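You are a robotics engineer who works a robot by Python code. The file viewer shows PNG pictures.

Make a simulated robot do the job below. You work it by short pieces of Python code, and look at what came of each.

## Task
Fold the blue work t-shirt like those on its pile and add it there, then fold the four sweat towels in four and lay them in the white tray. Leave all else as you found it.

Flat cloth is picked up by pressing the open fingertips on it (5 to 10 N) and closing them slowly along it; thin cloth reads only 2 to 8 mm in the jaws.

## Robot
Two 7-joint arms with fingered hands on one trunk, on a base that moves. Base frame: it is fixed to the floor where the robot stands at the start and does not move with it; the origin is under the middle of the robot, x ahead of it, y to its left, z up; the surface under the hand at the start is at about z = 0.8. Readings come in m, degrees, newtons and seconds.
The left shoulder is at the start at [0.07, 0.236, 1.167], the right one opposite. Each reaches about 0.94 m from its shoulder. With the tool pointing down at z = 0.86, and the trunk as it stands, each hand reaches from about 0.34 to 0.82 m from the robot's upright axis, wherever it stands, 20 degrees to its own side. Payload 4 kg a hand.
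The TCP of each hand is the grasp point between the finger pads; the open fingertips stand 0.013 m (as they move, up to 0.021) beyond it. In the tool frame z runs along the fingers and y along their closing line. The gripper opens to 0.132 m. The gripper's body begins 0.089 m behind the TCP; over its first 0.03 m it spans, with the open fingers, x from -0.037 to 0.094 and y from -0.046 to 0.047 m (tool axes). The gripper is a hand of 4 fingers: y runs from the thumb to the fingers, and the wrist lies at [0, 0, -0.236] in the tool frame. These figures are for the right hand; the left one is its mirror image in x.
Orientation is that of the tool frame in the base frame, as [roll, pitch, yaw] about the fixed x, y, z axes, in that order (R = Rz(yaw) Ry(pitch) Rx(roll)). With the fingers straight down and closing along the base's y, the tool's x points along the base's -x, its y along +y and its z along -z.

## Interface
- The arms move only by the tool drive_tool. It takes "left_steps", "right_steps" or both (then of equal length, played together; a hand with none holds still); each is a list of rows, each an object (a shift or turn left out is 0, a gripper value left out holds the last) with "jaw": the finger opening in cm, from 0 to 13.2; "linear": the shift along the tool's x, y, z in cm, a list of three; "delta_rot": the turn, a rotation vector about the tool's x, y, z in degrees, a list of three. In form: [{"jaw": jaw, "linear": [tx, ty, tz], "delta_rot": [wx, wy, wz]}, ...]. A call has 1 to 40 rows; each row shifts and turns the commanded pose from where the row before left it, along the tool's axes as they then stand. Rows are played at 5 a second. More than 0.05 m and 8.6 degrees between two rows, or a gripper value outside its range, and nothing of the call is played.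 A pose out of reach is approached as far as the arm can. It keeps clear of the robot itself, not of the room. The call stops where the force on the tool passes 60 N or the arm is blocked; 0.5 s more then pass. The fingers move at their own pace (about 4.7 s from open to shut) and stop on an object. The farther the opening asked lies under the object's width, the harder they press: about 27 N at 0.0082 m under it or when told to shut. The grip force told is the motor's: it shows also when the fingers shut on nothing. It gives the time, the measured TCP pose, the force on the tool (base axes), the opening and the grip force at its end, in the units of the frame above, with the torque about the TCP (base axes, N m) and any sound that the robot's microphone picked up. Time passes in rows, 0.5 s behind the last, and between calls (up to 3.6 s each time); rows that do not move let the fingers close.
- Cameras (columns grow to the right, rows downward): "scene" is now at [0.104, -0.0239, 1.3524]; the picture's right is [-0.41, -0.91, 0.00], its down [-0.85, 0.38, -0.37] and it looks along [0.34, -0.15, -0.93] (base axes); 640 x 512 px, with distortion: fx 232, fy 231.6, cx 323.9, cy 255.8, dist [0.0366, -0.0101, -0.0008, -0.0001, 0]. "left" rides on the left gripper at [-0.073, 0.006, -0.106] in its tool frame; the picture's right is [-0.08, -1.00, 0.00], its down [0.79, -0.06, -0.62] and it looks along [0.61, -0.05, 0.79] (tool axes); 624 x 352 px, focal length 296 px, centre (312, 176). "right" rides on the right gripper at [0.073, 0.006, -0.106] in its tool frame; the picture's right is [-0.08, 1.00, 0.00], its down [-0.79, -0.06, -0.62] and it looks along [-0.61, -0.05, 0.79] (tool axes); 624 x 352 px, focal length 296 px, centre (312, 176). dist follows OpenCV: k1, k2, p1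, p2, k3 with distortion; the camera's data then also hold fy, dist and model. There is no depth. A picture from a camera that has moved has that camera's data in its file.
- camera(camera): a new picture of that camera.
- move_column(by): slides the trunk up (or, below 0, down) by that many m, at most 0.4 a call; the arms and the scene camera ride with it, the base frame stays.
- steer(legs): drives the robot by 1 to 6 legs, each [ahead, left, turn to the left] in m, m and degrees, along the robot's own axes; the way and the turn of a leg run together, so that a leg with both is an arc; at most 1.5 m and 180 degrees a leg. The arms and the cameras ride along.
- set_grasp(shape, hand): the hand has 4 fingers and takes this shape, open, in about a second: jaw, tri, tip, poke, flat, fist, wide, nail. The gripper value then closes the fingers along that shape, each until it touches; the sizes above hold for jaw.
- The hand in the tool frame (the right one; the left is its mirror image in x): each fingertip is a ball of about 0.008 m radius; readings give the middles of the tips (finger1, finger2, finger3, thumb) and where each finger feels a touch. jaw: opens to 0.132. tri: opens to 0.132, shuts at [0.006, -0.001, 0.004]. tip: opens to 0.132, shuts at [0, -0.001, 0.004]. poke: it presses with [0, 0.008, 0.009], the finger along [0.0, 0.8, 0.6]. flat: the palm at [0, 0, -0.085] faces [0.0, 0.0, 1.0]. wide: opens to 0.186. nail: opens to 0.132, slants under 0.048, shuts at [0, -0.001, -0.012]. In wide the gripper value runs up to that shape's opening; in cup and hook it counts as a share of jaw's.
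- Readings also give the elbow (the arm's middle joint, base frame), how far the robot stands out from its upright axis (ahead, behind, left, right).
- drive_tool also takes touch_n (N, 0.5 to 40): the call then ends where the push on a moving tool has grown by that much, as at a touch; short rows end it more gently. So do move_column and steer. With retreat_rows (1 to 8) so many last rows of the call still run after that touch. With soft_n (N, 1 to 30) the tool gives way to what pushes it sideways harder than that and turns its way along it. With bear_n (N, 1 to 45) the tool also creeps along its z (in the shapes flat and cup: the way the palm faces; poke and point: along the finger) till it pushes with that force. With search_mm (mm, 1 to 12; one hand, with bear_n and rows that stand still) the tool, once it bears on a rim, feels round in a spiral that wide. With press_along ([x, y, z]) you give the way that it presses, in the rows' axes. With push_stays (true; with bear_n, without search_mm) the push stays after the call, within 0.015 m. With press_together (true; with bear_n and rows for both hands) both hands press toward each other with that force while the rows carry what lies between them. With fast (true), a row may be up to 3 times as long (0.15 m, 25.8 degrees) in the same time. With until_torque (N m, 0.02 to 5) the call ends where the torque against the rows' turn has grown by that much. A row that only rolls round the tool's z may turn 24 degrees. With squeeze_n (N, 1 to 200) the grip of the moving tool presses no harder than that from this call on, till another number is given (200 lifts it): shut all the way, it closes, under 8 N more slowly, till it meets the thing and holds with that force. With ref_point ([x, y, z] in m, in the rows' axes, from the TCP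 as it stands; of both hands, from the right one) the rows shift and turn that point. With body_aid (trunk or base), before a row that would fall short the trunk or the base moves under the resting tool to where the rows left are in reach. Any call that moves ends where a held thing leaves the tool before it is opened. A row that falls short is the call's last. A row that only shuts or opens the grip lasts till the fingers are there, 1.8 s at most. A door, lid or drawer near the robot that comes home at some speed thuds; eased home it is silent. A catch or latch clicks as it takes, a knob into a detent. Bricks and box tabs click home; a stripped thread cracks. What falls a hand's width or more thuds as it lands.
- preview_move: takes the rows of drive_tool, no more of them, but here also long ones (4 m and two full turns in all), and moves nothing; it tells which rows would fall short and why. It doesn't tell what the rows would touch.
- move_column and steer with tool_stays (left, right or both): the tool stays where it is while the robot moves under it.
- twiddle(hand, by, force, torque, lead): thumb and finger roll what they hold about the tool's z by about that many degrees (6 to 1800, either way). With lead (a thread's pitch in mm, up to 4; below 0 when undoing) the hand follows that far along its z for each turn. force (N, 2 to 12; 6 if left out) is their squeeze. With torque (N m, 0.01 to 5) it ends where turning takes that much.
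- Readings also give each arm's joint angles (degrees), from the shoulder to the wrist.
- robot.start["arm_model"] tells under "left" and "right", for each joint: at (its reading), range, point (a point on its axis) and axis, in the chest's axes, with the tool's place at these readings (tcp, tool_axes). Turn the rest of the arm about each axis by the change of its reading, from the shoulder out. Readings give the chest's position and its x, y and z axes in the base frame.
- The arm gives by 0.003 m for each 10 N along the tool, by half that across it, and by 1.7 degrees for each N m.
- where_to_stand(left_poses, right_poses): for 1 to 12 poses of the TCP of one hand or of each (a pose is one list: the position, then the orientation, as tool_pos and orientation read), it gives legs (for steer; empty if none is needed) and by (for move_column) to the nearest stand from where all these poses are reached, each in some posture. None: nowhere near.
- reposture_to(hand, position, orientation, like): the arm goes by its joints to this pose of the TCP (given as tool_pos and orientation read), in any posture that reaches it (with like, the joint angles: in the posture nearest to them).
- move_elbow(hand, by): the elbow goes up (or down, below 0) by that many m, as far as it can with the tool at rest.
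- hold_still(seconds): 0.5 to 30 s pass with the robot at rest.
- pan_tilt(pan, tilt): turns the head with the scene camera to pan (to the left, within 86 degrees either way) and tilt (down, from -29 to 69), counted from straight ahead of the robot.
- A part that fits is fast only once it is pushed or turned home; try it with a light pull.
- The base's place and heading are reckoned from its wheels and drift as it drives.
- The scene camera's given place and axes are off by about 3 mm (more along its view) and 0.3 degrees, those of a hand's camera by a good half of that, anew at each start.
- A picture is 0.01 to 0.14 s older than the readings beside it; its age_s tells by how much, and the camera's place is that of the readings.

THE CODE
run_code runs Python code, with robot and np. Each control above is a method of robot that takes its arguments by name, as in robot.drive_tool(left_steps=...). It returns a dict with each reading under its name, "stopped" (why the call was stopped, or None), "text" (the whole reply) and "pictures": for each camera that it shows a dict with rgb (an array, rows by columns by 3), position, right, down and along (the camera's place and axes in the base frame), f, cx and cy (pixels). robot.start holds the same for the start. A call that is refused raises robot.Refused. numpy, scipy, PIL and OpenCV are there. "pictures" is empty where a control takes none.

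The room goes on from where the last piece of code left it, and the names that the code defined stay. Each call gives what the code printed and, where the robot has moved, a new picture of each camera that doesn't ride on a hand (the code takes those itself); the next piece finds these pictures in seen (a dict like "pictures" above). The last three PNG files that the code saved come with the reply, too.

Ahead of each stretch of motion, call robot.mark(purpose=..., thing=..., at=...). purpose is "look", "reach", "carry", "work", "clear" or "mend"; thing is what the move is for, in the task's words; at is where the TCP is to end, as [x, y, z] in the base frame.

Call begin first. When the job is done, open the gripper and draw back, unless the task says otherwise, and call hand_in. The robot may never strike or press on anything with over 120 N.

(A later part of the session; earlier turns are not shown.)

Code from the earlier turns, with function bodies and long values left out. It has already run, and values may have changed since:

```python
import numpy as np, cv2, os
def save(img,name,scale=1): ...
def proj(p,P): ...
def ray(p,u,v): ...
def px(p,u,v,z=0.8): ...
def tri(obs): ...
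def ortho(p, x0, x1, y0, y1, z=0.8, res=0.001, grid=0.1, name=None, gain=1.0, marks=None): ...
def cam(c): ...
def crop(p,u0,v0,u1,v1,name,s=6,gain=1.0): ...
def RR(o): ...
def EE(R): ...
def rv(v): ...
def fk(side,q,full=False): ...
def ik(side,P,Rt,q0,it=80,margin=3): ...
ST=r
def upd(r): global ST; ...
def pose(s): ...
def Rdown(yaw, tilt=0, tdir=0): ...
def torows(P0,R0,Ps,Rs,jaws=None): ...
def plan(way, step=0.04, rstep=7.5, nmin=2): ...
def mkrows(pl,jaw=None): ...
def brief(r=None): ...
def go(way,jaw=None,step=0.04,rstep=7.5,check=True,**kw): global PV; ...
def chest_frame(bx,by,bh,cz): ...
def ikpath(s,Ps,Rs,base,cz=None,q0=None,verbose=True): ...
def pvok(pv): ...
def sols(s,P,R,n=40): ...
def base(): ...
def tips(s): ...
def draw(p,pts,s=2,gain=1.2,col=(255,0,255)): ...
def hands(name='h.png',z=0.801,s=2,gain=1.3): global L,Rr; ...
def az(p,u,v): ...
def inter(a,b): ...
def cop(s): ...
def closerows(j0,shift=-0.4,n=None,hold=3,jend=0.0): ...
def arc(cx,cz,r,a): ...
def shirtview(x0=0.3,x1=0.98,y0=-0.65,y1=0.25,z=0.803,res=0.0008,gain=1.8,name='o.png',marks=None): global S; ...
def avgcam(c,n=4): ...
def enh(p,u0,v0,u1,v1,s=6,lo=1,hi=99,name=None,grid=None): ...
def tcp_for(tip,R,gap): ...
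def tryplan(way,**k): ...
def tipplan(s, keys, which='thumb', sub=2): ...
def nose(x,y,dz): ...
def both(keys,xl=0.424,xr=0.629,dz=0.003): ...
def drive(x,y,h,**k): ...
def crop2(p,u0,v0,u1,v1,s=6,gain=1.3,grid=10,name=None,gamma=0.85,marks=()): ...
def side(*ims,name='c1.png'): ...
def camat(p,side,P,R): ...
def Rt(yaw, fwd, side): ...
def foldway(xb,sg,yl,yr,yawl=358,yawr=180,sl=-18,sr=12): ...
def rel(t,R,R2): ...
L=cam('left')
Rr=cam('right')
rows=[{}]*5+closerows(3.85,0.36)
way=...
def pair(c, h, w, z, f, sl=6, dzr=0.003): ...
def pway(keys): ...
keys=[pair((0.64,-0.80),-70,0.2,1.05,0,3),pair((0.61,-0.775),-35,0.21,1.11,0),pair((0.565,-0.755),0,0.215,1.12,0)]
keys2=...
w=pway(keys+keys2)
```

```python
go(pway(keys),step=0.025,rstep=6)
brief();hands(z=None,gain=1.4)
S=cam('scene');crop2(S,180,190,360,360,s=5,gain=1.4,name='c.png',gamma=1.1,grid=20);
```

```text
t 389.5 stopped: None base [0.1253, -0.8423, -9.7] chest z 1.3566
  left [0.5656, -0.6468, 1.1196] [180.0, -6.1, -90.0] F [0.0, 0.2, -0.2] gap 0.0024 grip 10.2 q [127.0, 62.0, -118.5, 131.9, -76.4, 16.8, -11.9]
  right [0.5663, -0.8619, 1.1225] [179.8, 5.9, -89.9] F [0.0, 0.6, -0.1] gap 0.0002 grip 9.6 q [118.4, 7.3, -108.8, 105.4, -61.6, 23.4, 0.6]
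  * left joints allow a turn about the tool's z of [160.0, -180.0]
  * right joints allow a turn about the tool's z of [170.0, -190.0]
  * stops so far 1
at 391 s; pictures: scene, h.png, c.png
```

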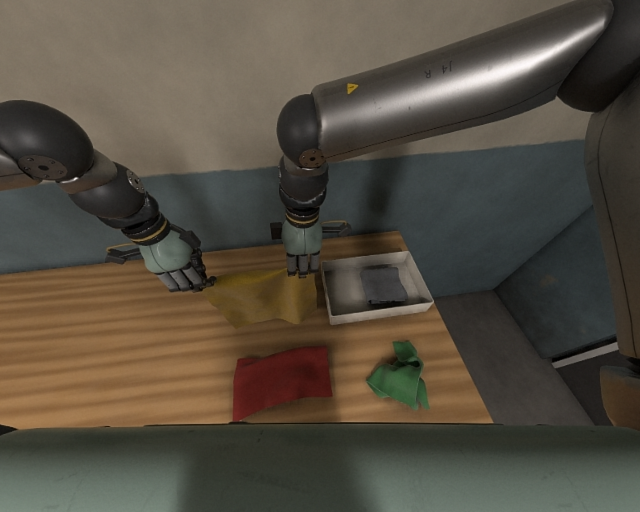

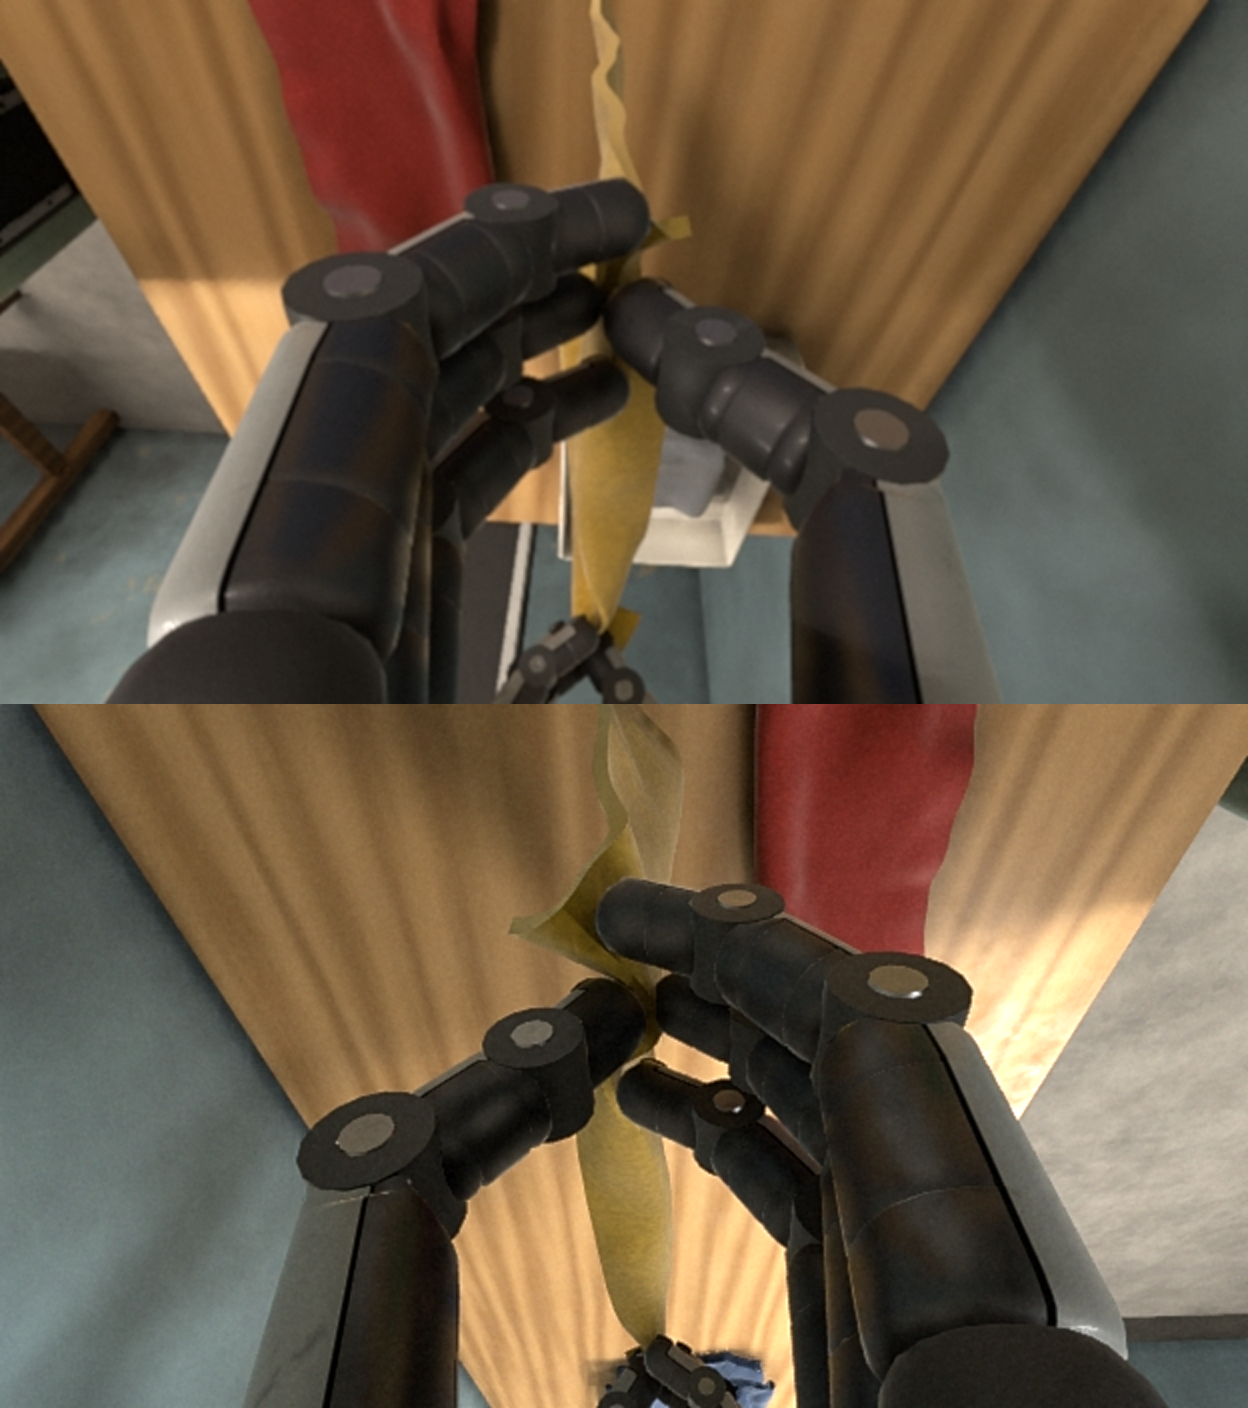

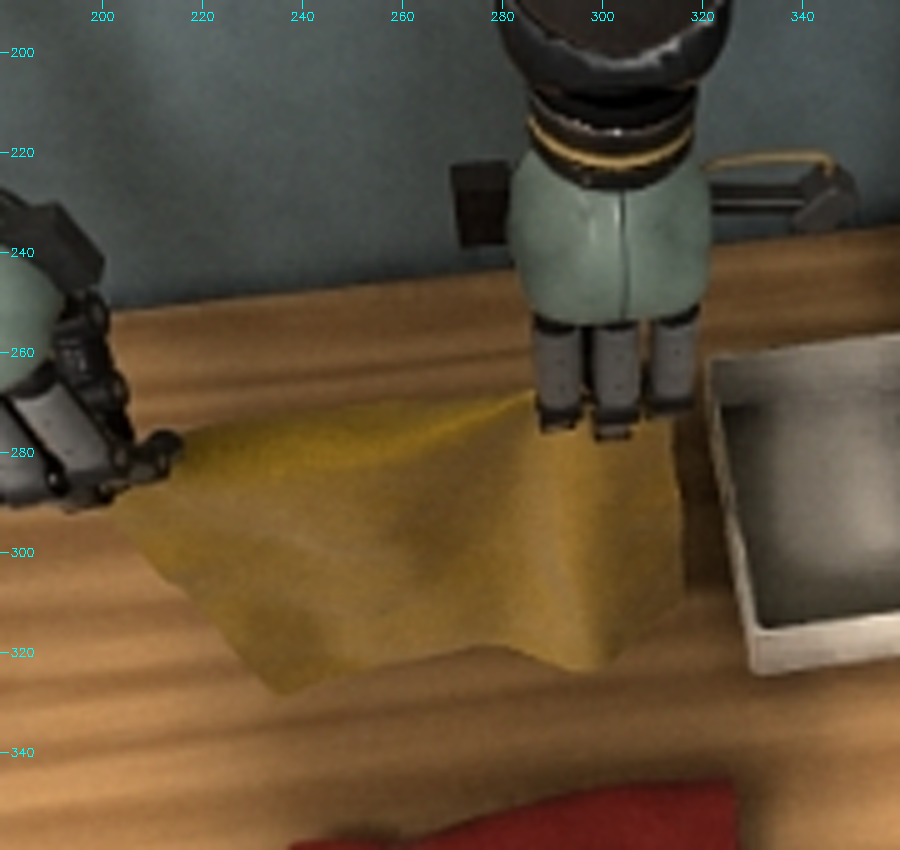

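```python
robot.mark(purpose='work',thing='yellow sweat towel (first fold)',at=[0.61,-0.862,0.835])
k2=[pair((0.575,-0.755),0,0.217,1.09,0),pair((0.63,-0.755),0,0.217,1.062,-4),pair((0.70,-0.755),0,0.217,1.015,-6),pair((0.775,-0.755),0,0.217,0.95,0)]
go(pway(k2),step=0.025,rstep=6)
brief();hands(z=None,gain=1.4)
shirtview(0.45,0.88,-1.0,-0.55,res=0.0005,gain=1.3);
```

```text
t 394.5 stopped: None base [0.1253, -0.8423, -9.7] chest z 1.3568
  left [0.7751, -0.647, 0.9501] [-180.0, -5.8, -90.3] F [0.0, 0.4, 0.0] gap 0.0024 grip 9.5 q [98.2, 38.2, -124.2, 76.7, -58.2, 16.4, -39.7]
  right [0.7745, -0.8634, 0.9539] [179.9, 6.0, -89.7] F [-0.2, 0.2, -0.3] gap 0.0 grip 10.1 q [90.3, -22.2, -140.8, 30.0, -51.6, 45.7, -30.6]
  * left joints allow a turn about the tool's z of [140.0, -220.0]
  * right joints allow a turn about the tool's z of [210.0, -150.0]
  * stops so far 1
at 395 s; pictures: scene, h.png, o.png
```

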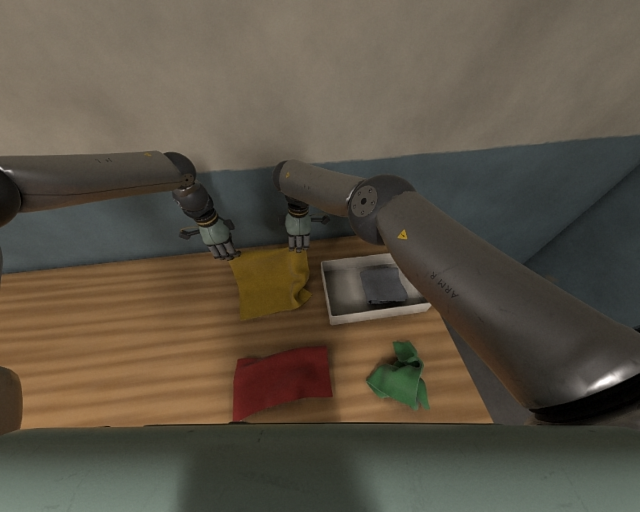

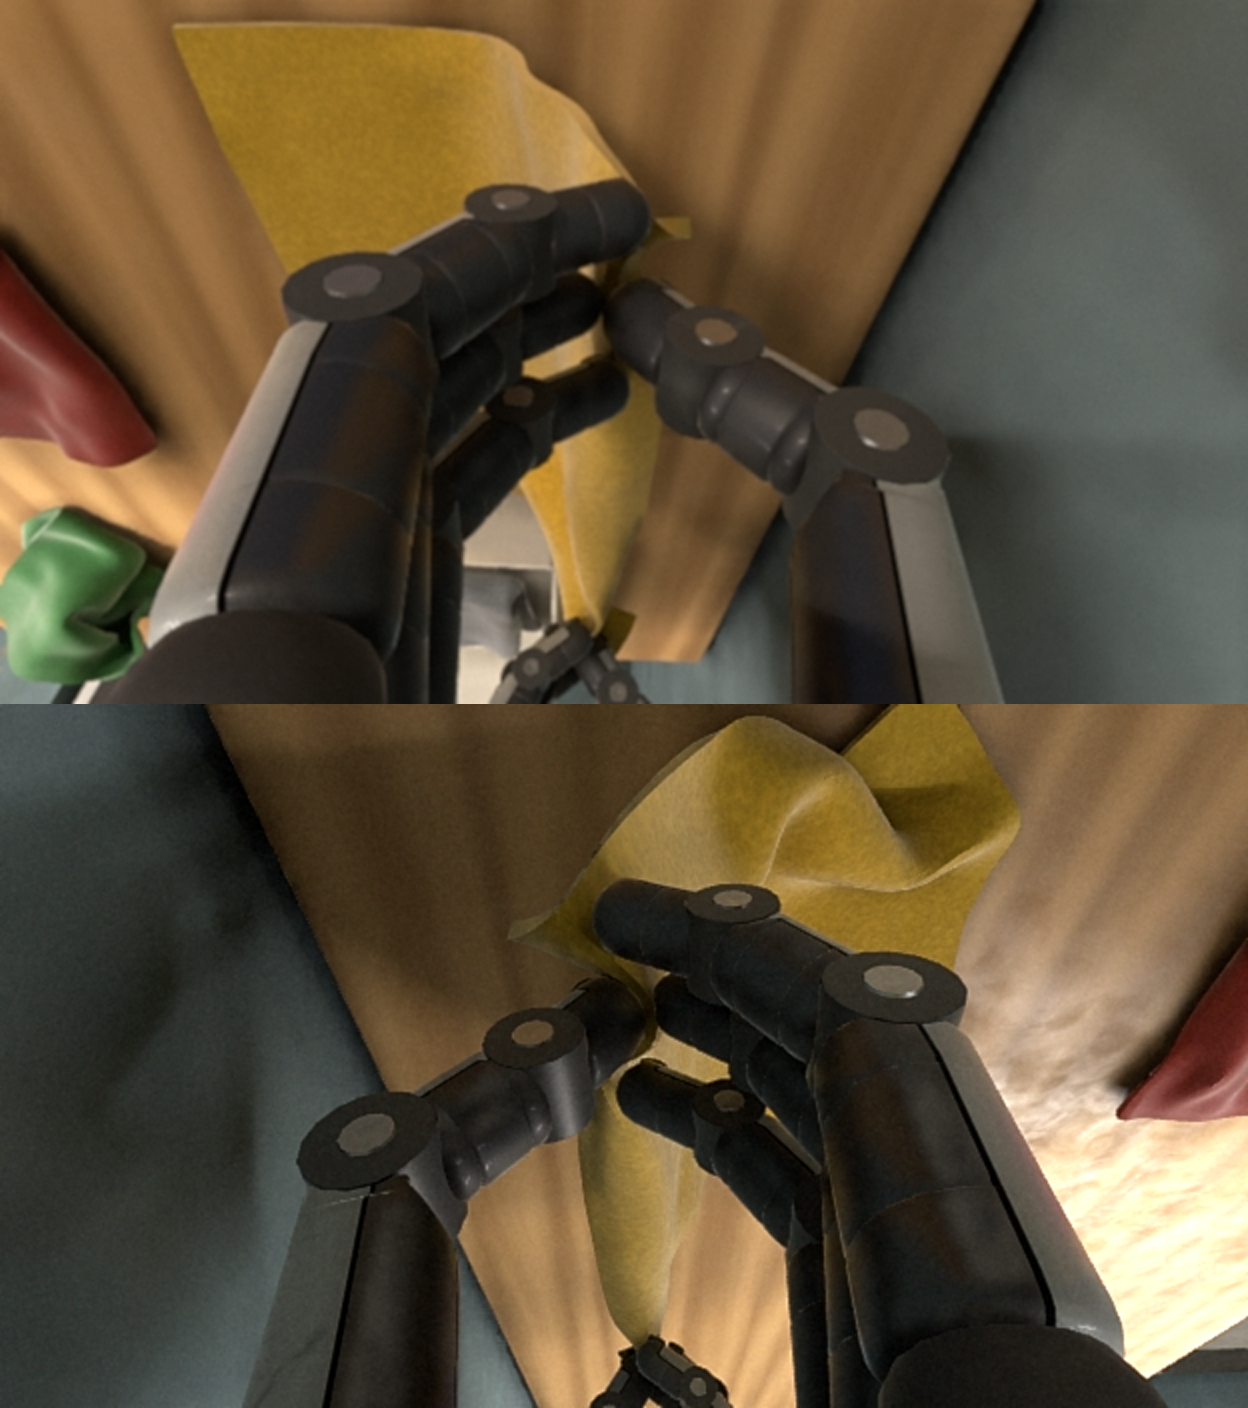

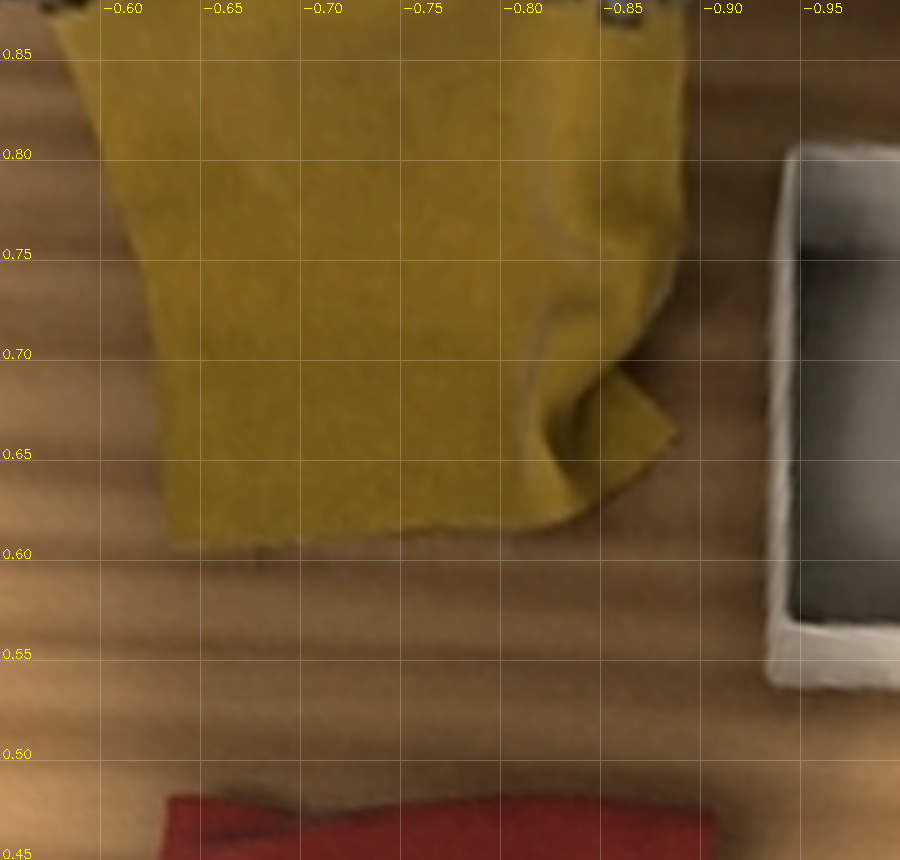

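```python
k3=[pair((0.838,-0.725),0,0.219,0.95,24)]
if tryplan(pway(k3),step=0.02,rstep=5):
    go(pway(k3),step=0.02,rstep=5)
    brief();hands(z=None,gain=1.4)
    shirtview(0.5,0.93,-1.0,-0.55,res=0.0005,gain=1.3);
```

```text
6 every row is in reach
t 396.3 stopped: None base [0.1253, -0.8423, -9.7] chest z 1.3587
  left [0.8374, -0.6152, 0.9509] [-155.9, -5.9, -91.1] F [-0.2, -0.2, 0.0] gap 0.0022 grip 10.2 q [94.7, 49.6, -120.5, 86.8, -42.3, -9.1, -43.6]
  right [0.8372, -0.8349, 0.9527] [-155.8, 6.0, -88.9] F [0.0, 1.1, -0.3] gap 0.0 grip 9.7 q [89.5, -14.9, -124.5, 45.0, -45.3, 5.6, -29.4]
  * left joints allow a turn about the tool's z of [140.0, -230.0]
  * right joints allow a turn about the tool's z of [310.0, -160.0]
  * stops so far 1
at 397 s; pictures: scene, h.png, o.png
```

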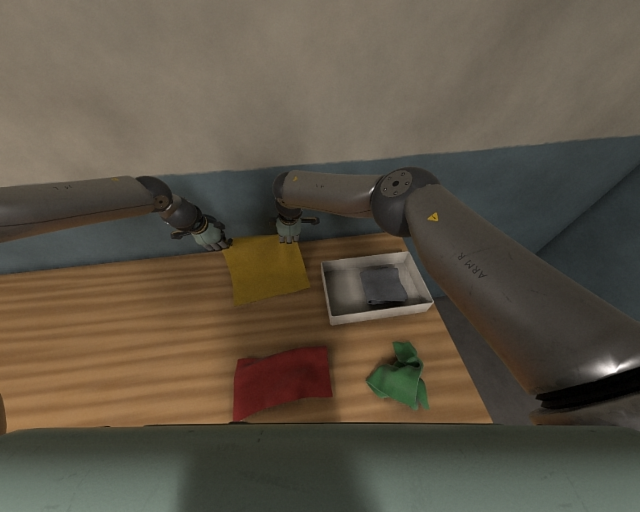

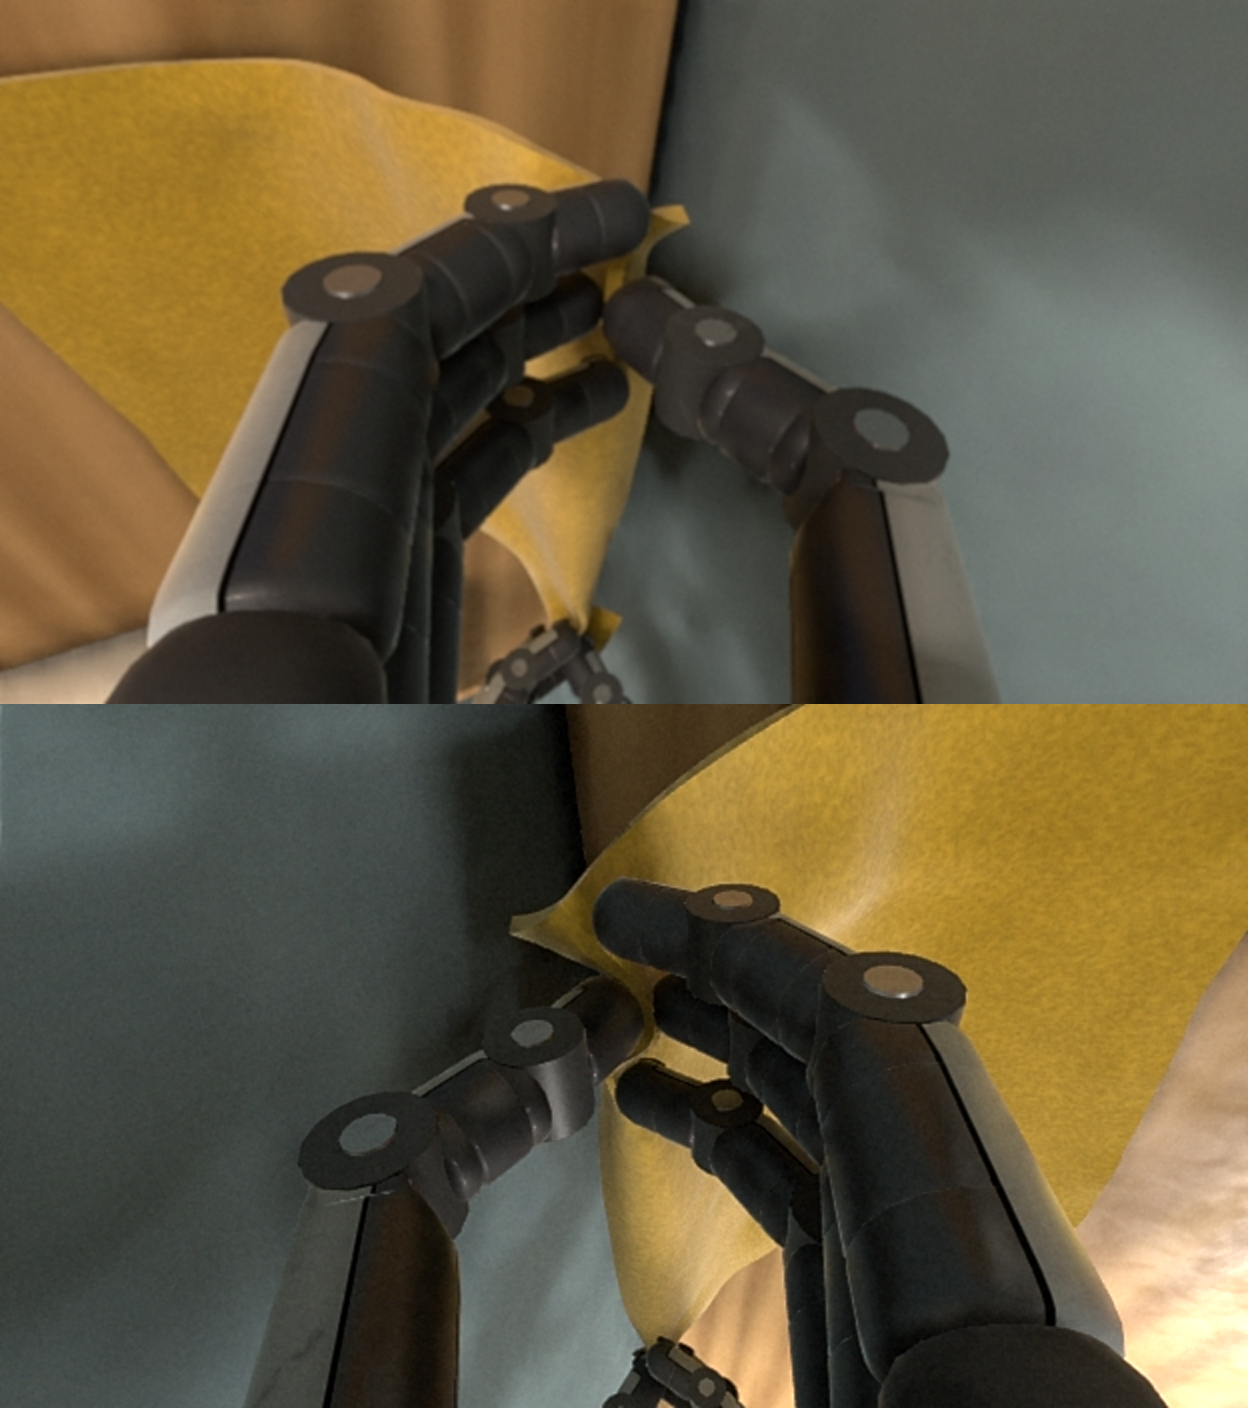

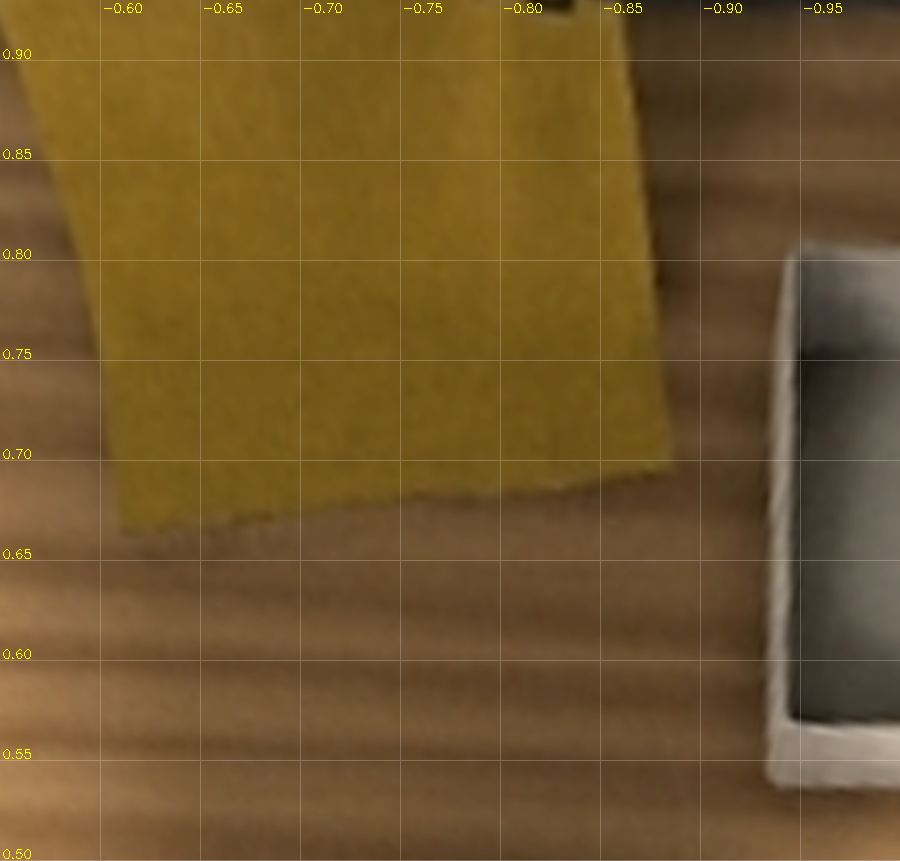

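```python
k4=[pair((0.820,-0.731),3,0.217,0.912,26),pair((0.765,-0.740),7,0.217,0.88,32),pair((0.718,-0.746),10,0.217,0.854,39),pair((0.689,-0.749),11,0.217,0.834,44)]
if tryplan(pway(k4),step=0.02,rstep=5):
    go(pway(k4),step=0.02,rstep=5)
    brief();hands(z=None,gain=1.4)
    shirtview(0.5,0.93,-1.0,-0.55,res=0.0005,gain=1.3);
```

```text
12 every row is in reach
t 399.7 stopped: None base [0.1253, -0.8423, -9.7] chest z 1.3569
  left [0.6685, -0.6423, 0.8334] [-135.9, -5.7, -81.2] F [0.5, 0.5, 0.1] gap 0.0016 grip 9.9 q [67.9, 53.3, -129.4, 111.9, 11.3, -63.1, -59.4]
  right [0.7098, -0.8564, 0.837] [-136.1, 5.5, -77.0] F [0.7, 1.0, 0.6] gap 0.0 grip 9.2 q [75.5, 7.3, -127.2, 85.4, -13.4, -42.1, -49.4]
  * left joints allow a turn about the tool's z of [140.0, -350.0]
  * right joints allow a turn about the tool's z of [260.0, -140.0]
  * stops so far 1
at 400 s; pictures: scene, h.png, o.png
```

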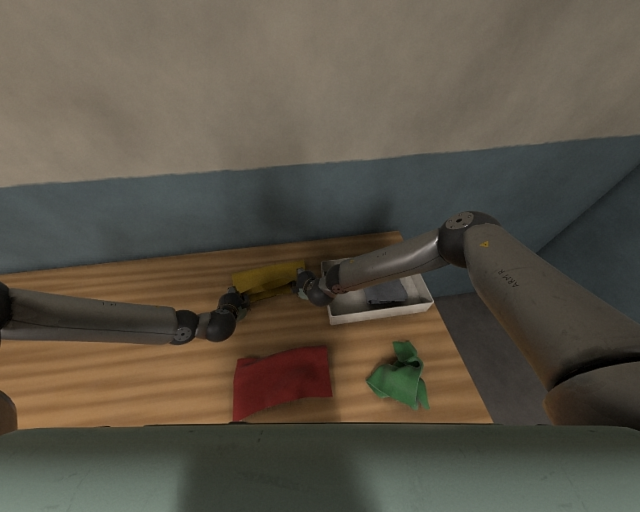

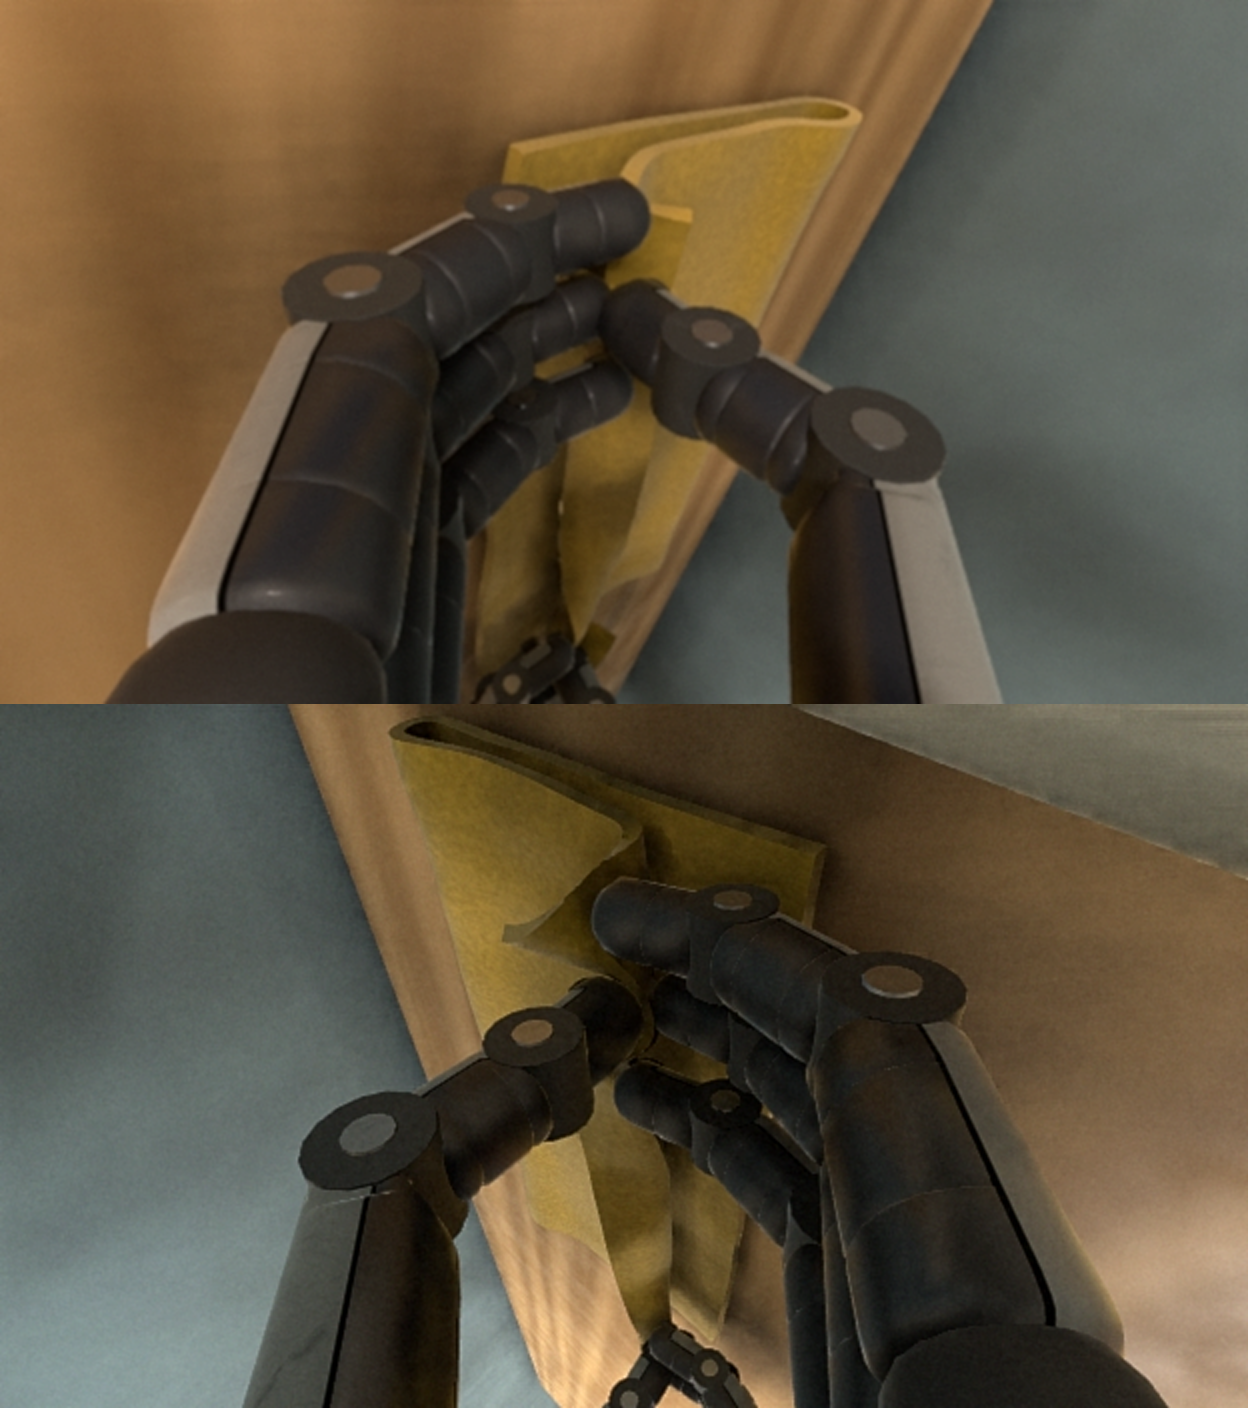

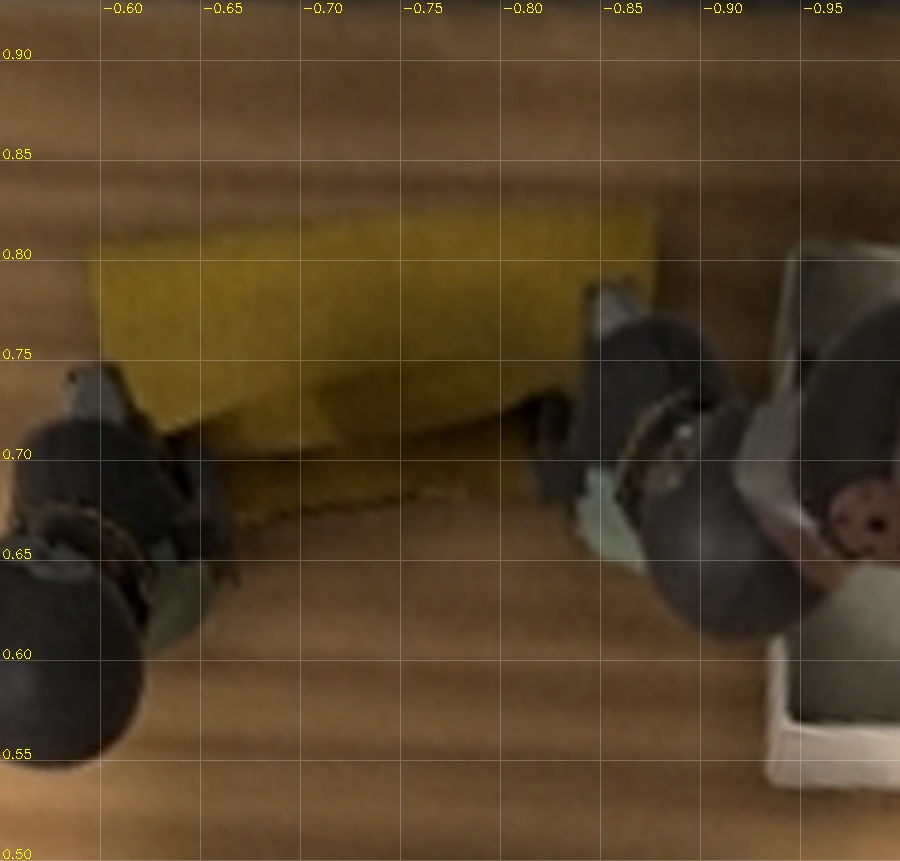

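```python
a=px(L,255,73,0.803);b=px(L,430,58,0.809);print(a,b,np.linalg.norm((a-b)[:2]))
a=px(Rr,412,71,0.804);b=px(Rr,195,14,0.811);print(a,b,np.linalg.norm((a-b)[:2]))
print(tips('left'),tips('right'))
```

```text
[ 0.65533552 -0.61653127  0.803     ] [ 0.80115974 -0.60817572  0.809     ] 0.14606340843222396
[ 0.69082421 -0.89253919  0.804     ] [ 0.83030476 -0.87315705  0.811     ] 0.1408207848582941
[[ 0.66343539 -0.62071495  0.82631655]
 [ 0.66525123 -0.64367649  0.82273741]
 [ 0.67119756 -0.66627761  0.83049182]
 [ 0.67085555 -0.64107219  0.83590476]] [[ 0.71422153 -0.87813187  0.83040031]
 [ 0.70445609 -0.85526273  0.82239729]
 [ 0.70409369 -0.83396722  0.83454883]
 [ 0.71586814 -0.85508216  0.83992762]]
at 400 s; pictures: none, as the robot has not moved
```

```python
go({'left':[(pose('left')[0]+[-0.014,-0.001,0.0],None)],'right':[(pose('right')[0]+[-0.008,0.001,0.0],None)]},step=0.008)
tl=tips('left')[1];tr=tips('right')[1];Rl=pose('left')[1];Rq=pose('right')[1]
def rel(t,R,R2,dy): return [(t+[-0.003,0,0],1.2,R),(t+[-0.015,0,0.001],2.0,R),(t+[-0.045,dy*0.3,0.004],2.6,R),(t+[-0.075,dy,0.04],3.6,R2)]
rl=tipplan('left',rel(tl,Rl,Rdown(190,35,3),0.01),'fingers',sub=3)
rr=tipplan('right',rel(tr,Rq,Rdown(186,34,15),0.012),'fingers',sub=3)
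robot.mark(purpose='clear',thing='yellow sweat towel',at=[0.64,-0.84,0.88])
pv=robot.preview_move(left_steps=rl,right_steps=rr);print(pv['text'].split('\n')[0]);assert pvok(pv)
upd(robot.drive_tool(left_steps=rl,right_steps=rr))
brief();hands(z=None,gain=1.4)
shirtview(0.5,0.93,-1.0,-0.55,res=0.0005,gain=1.3);
```

```text
every row is in reach
t 404.3 stopped: None base [0.1253, -0.8423, -9.7] chest z 1.3572
  left [0.5941, -0.6313, 0.8811] [-145.0, -4.1, -81.4] F [0.0, 0.4, 0.1] gap 0.0342 grip 0.2 q [49.8, 68.2, -97.4, 128.6, -21.2, -65.6, -51.5]
  right [0.6416, -0.8403, 0.8804] [-146.1, 5.0, -82.4] F [-0.3, 0.6, 0.0] gap 0.0352 grip 0.1 q [73.1, 9.3, -109.4, 96.8, -46.8, -47.8, -32.0]
  * left joints allow a turn about the tool's z of [150.0, -360.0]
  * right joints allow a turn about the tool's z of [310.0, -170.0]
  * stops so far 1
at 404 s; pictures: scene, h.png, o.png
```

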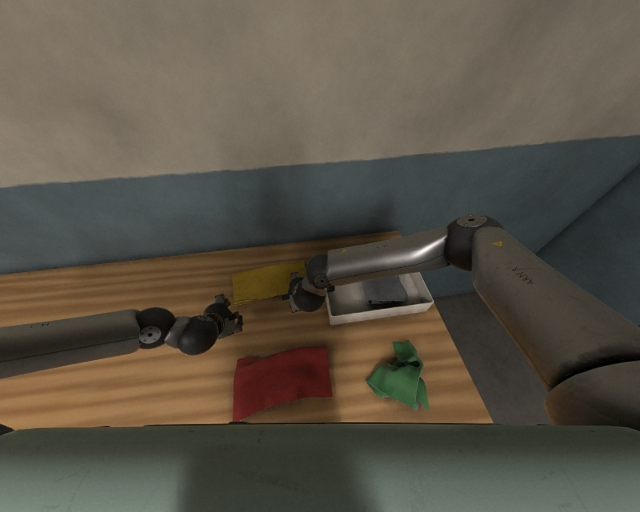

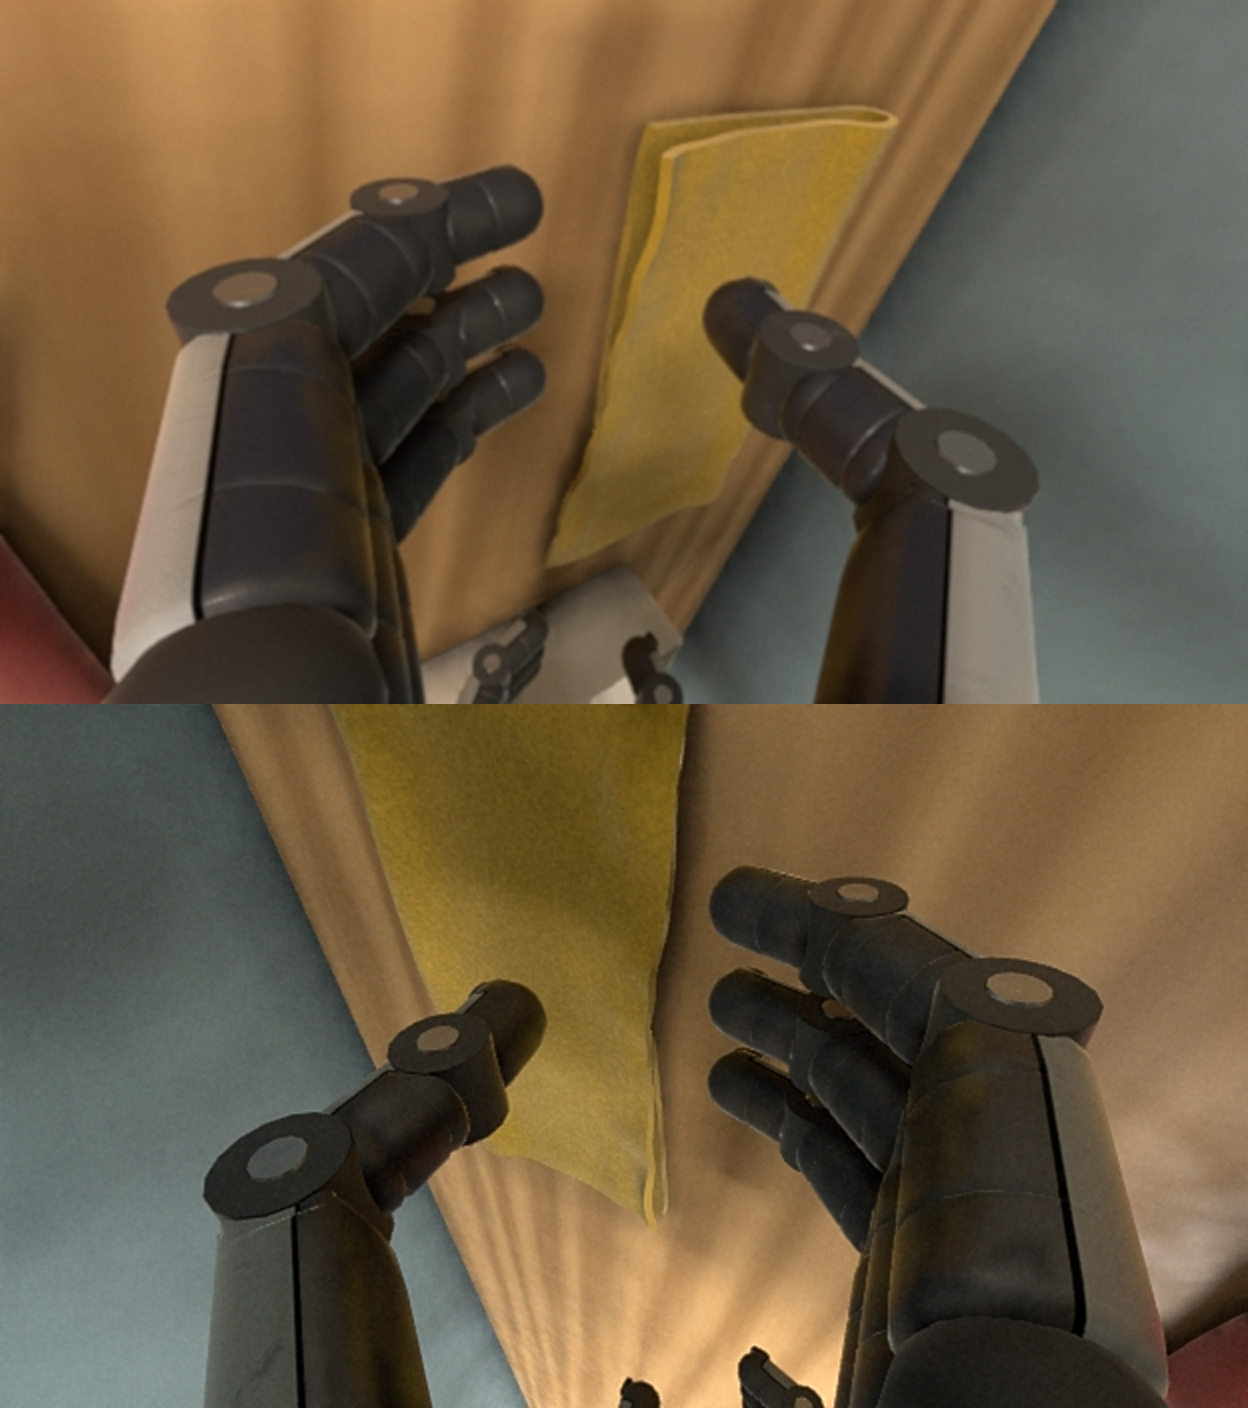

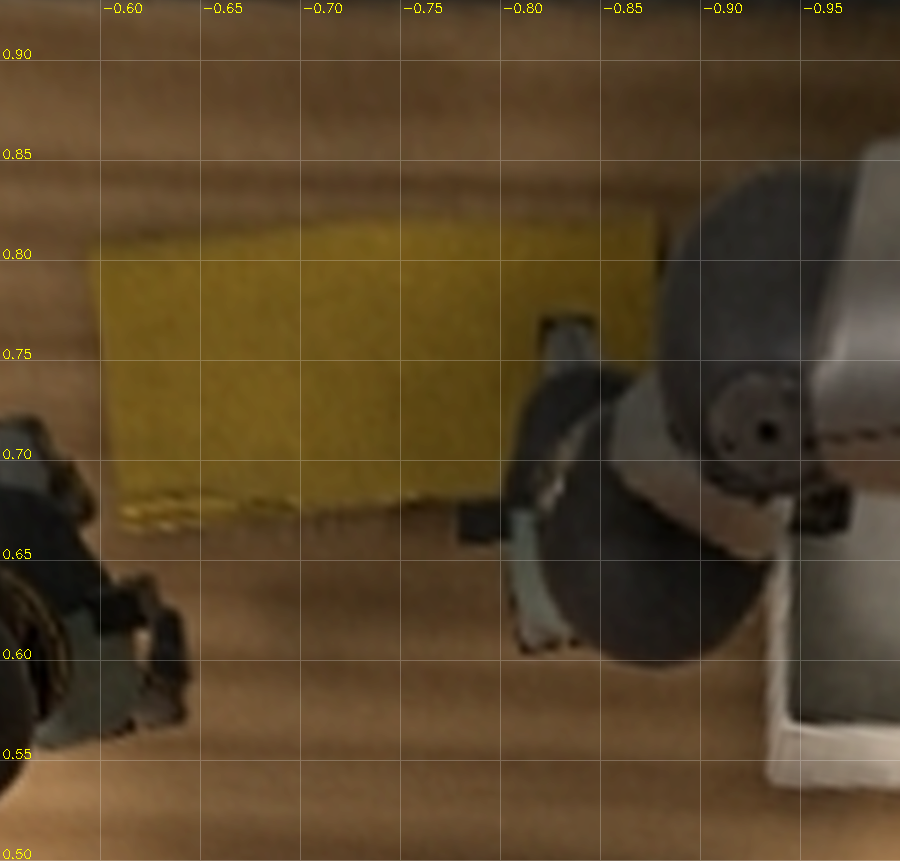

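```python
robot.mark(purpose='reach',thing='yellow sweat towel (middle)',at=[0.748,-0.745,0.827])
drive(0.125,-0.70,0)
brief()
way={'right':[([0.70,-0.69,0.895],Rdown(140,15,10)),([0.75,-0.745,0.87],Rdown(94))],'left':[(pose('left')[0]+[0,0.01,0.05],Rdown(192,18,10)),(pose('left')[0]+[0,0.01,0.09],Rdown(185))]}
if tryplan(way,rstep=8): go(way,jaw={'right':5.2},rstep=8)
brief()
Rr=cam('right');shirtview(0.5,0.93,-1.0,-0.55,res=0.0005,gain=1.3)
t=tips('right');t[:,2]=0.807
ortho(Rr,0.6,0.9,-0.95,-0.55,z=0.806,res=0.0005,grid=0.05,name='o2.png',gain=1.2,marks=t);
```

```text
t 406.3 stopped: None base [0.1264, -0.7009, 0.0] chest z 1.3572
  left [0.5516, -0.4111, 0.8815] [-145.0, -4.1, -71.7] F [-0.1, 0.4, 0.0] gap 0.0342 grip 0.0 q [49.8, 68.2, -97.4, 128.6, -21.1, -65.5, -51.5]
  right [0.6342, -0.6092, 0.8801] [-146.3, 5.0, -72.7] F [-0.2, 0.7, 0.2] gap 0.0352 grip 0.0 q [73.1, 9.2, -109.3, 96.6, -47.0, -47.6, -32.0]
  * stops so far 1
15 every row is in reach
t 409.8 stopped: None base [0.1265, -0.7008, 0.0] chest z 1.3593
  left [0.5521, -0.3999, 0.9715] [-180.0, 0.1, -85.1] F [-0.2, 0.7, -0.1] gap 0.0342 grip 0.1 q [78.7, 60.5, -89.9, 117.9, -84.0, -9.6, -28.3]
  right [0.7501, -0.7446, 0.8702] [179.8, 0.2, -175.8] F [0.1, 0.5, -0.1] gap 0.0512 grip 0.0 q [72.0, 0.0, -87.3, 36.4, -76.5, -12.7, 30.3]
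  * left joints allow a turn about the tool's z of [140.0, -200.0]
  * right joints allow a turn about the tool's z of [290.0, -240.0]
  * stops so far 1
at 410 s; pictures: scene, o.png, o2.png
```

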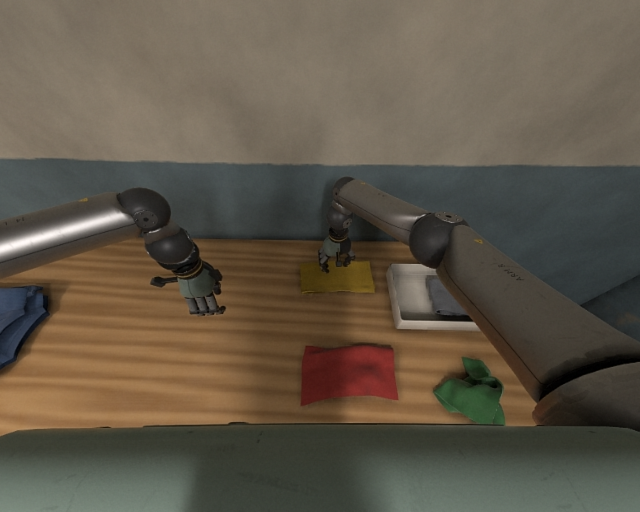

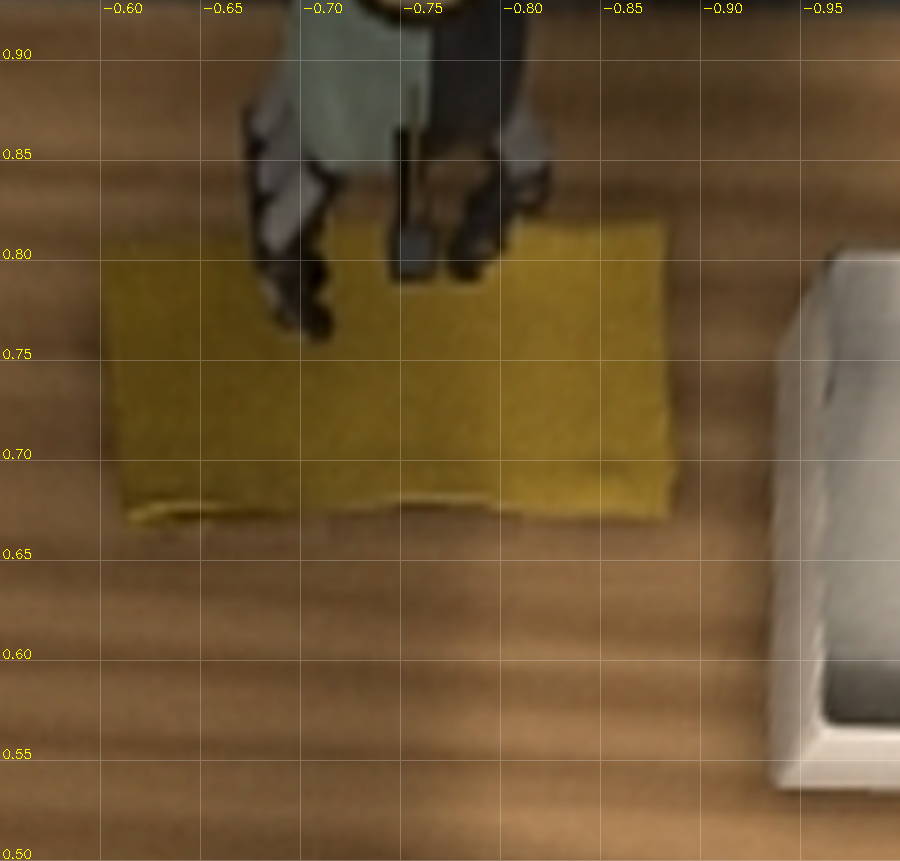

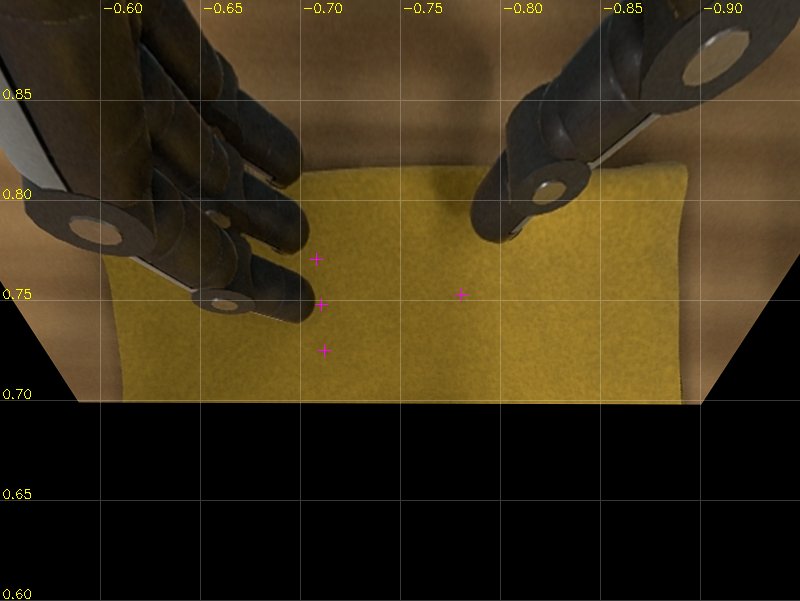

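```python
upd(robot.move_column(by=-0.035))
go({'right':[([0.745,-0.743,0.827],Rdown(93))]},step=0.015)
robot.mark(purpose='work',thing='yellow sweat towel (second fold)',at=[0.745,-0.743,0.82])
upd(robot.drive_tool(right_steps=[{}]*5+closerows(5.2,0),bear_n=7,squeeze_n=10))
brief();print(ST['right_fingertips'])
Rr=cam('right');shirtview(0.5,0.93,-1.0,-0.55,res=0.0005,gain=1.3)
save(draw(Rr,[],2,1.4),'r.png')
```

```text
t 417.2 stopped: None base [0.1264, -0.7008, 0.0] chest z 1.3223
  left [0.5515, -0.4001, 0.9364] [-179.9, 0.1, -85.1] F [-0.2, 0.7, 0.3] gap 0.0342 grip 0.1 q [79.3, 60.5, -90.3, 118.0, -84.0, -9.4, -28.1]
  right [0.7449, -0.7403, 0.8191] [179.8, 0.1, -177.1] F [0.1, 1.5, 7.1] gap 0.016 grip 10.7 q [70.7, -0.9, -87.8, 35.2, -75.0, -12.8, 31.1]
  * left_mean force [-0.31, 0.63, 0.22]
  * right_mean force [-0.04, 0.9, 5.78]
  * right joints allow a turn about the tool's z of [280.0, -240.0]
  * stops so far 1
[[0.0222, 0.0129, 0.0039], [-0.0006, 0.0167, 0.0036], [-0.0228, 0.0128, 0.0035], [0.0, -0.0107, 0.0012]]
at 417 s; pictures: scene, o.png, r.png
```

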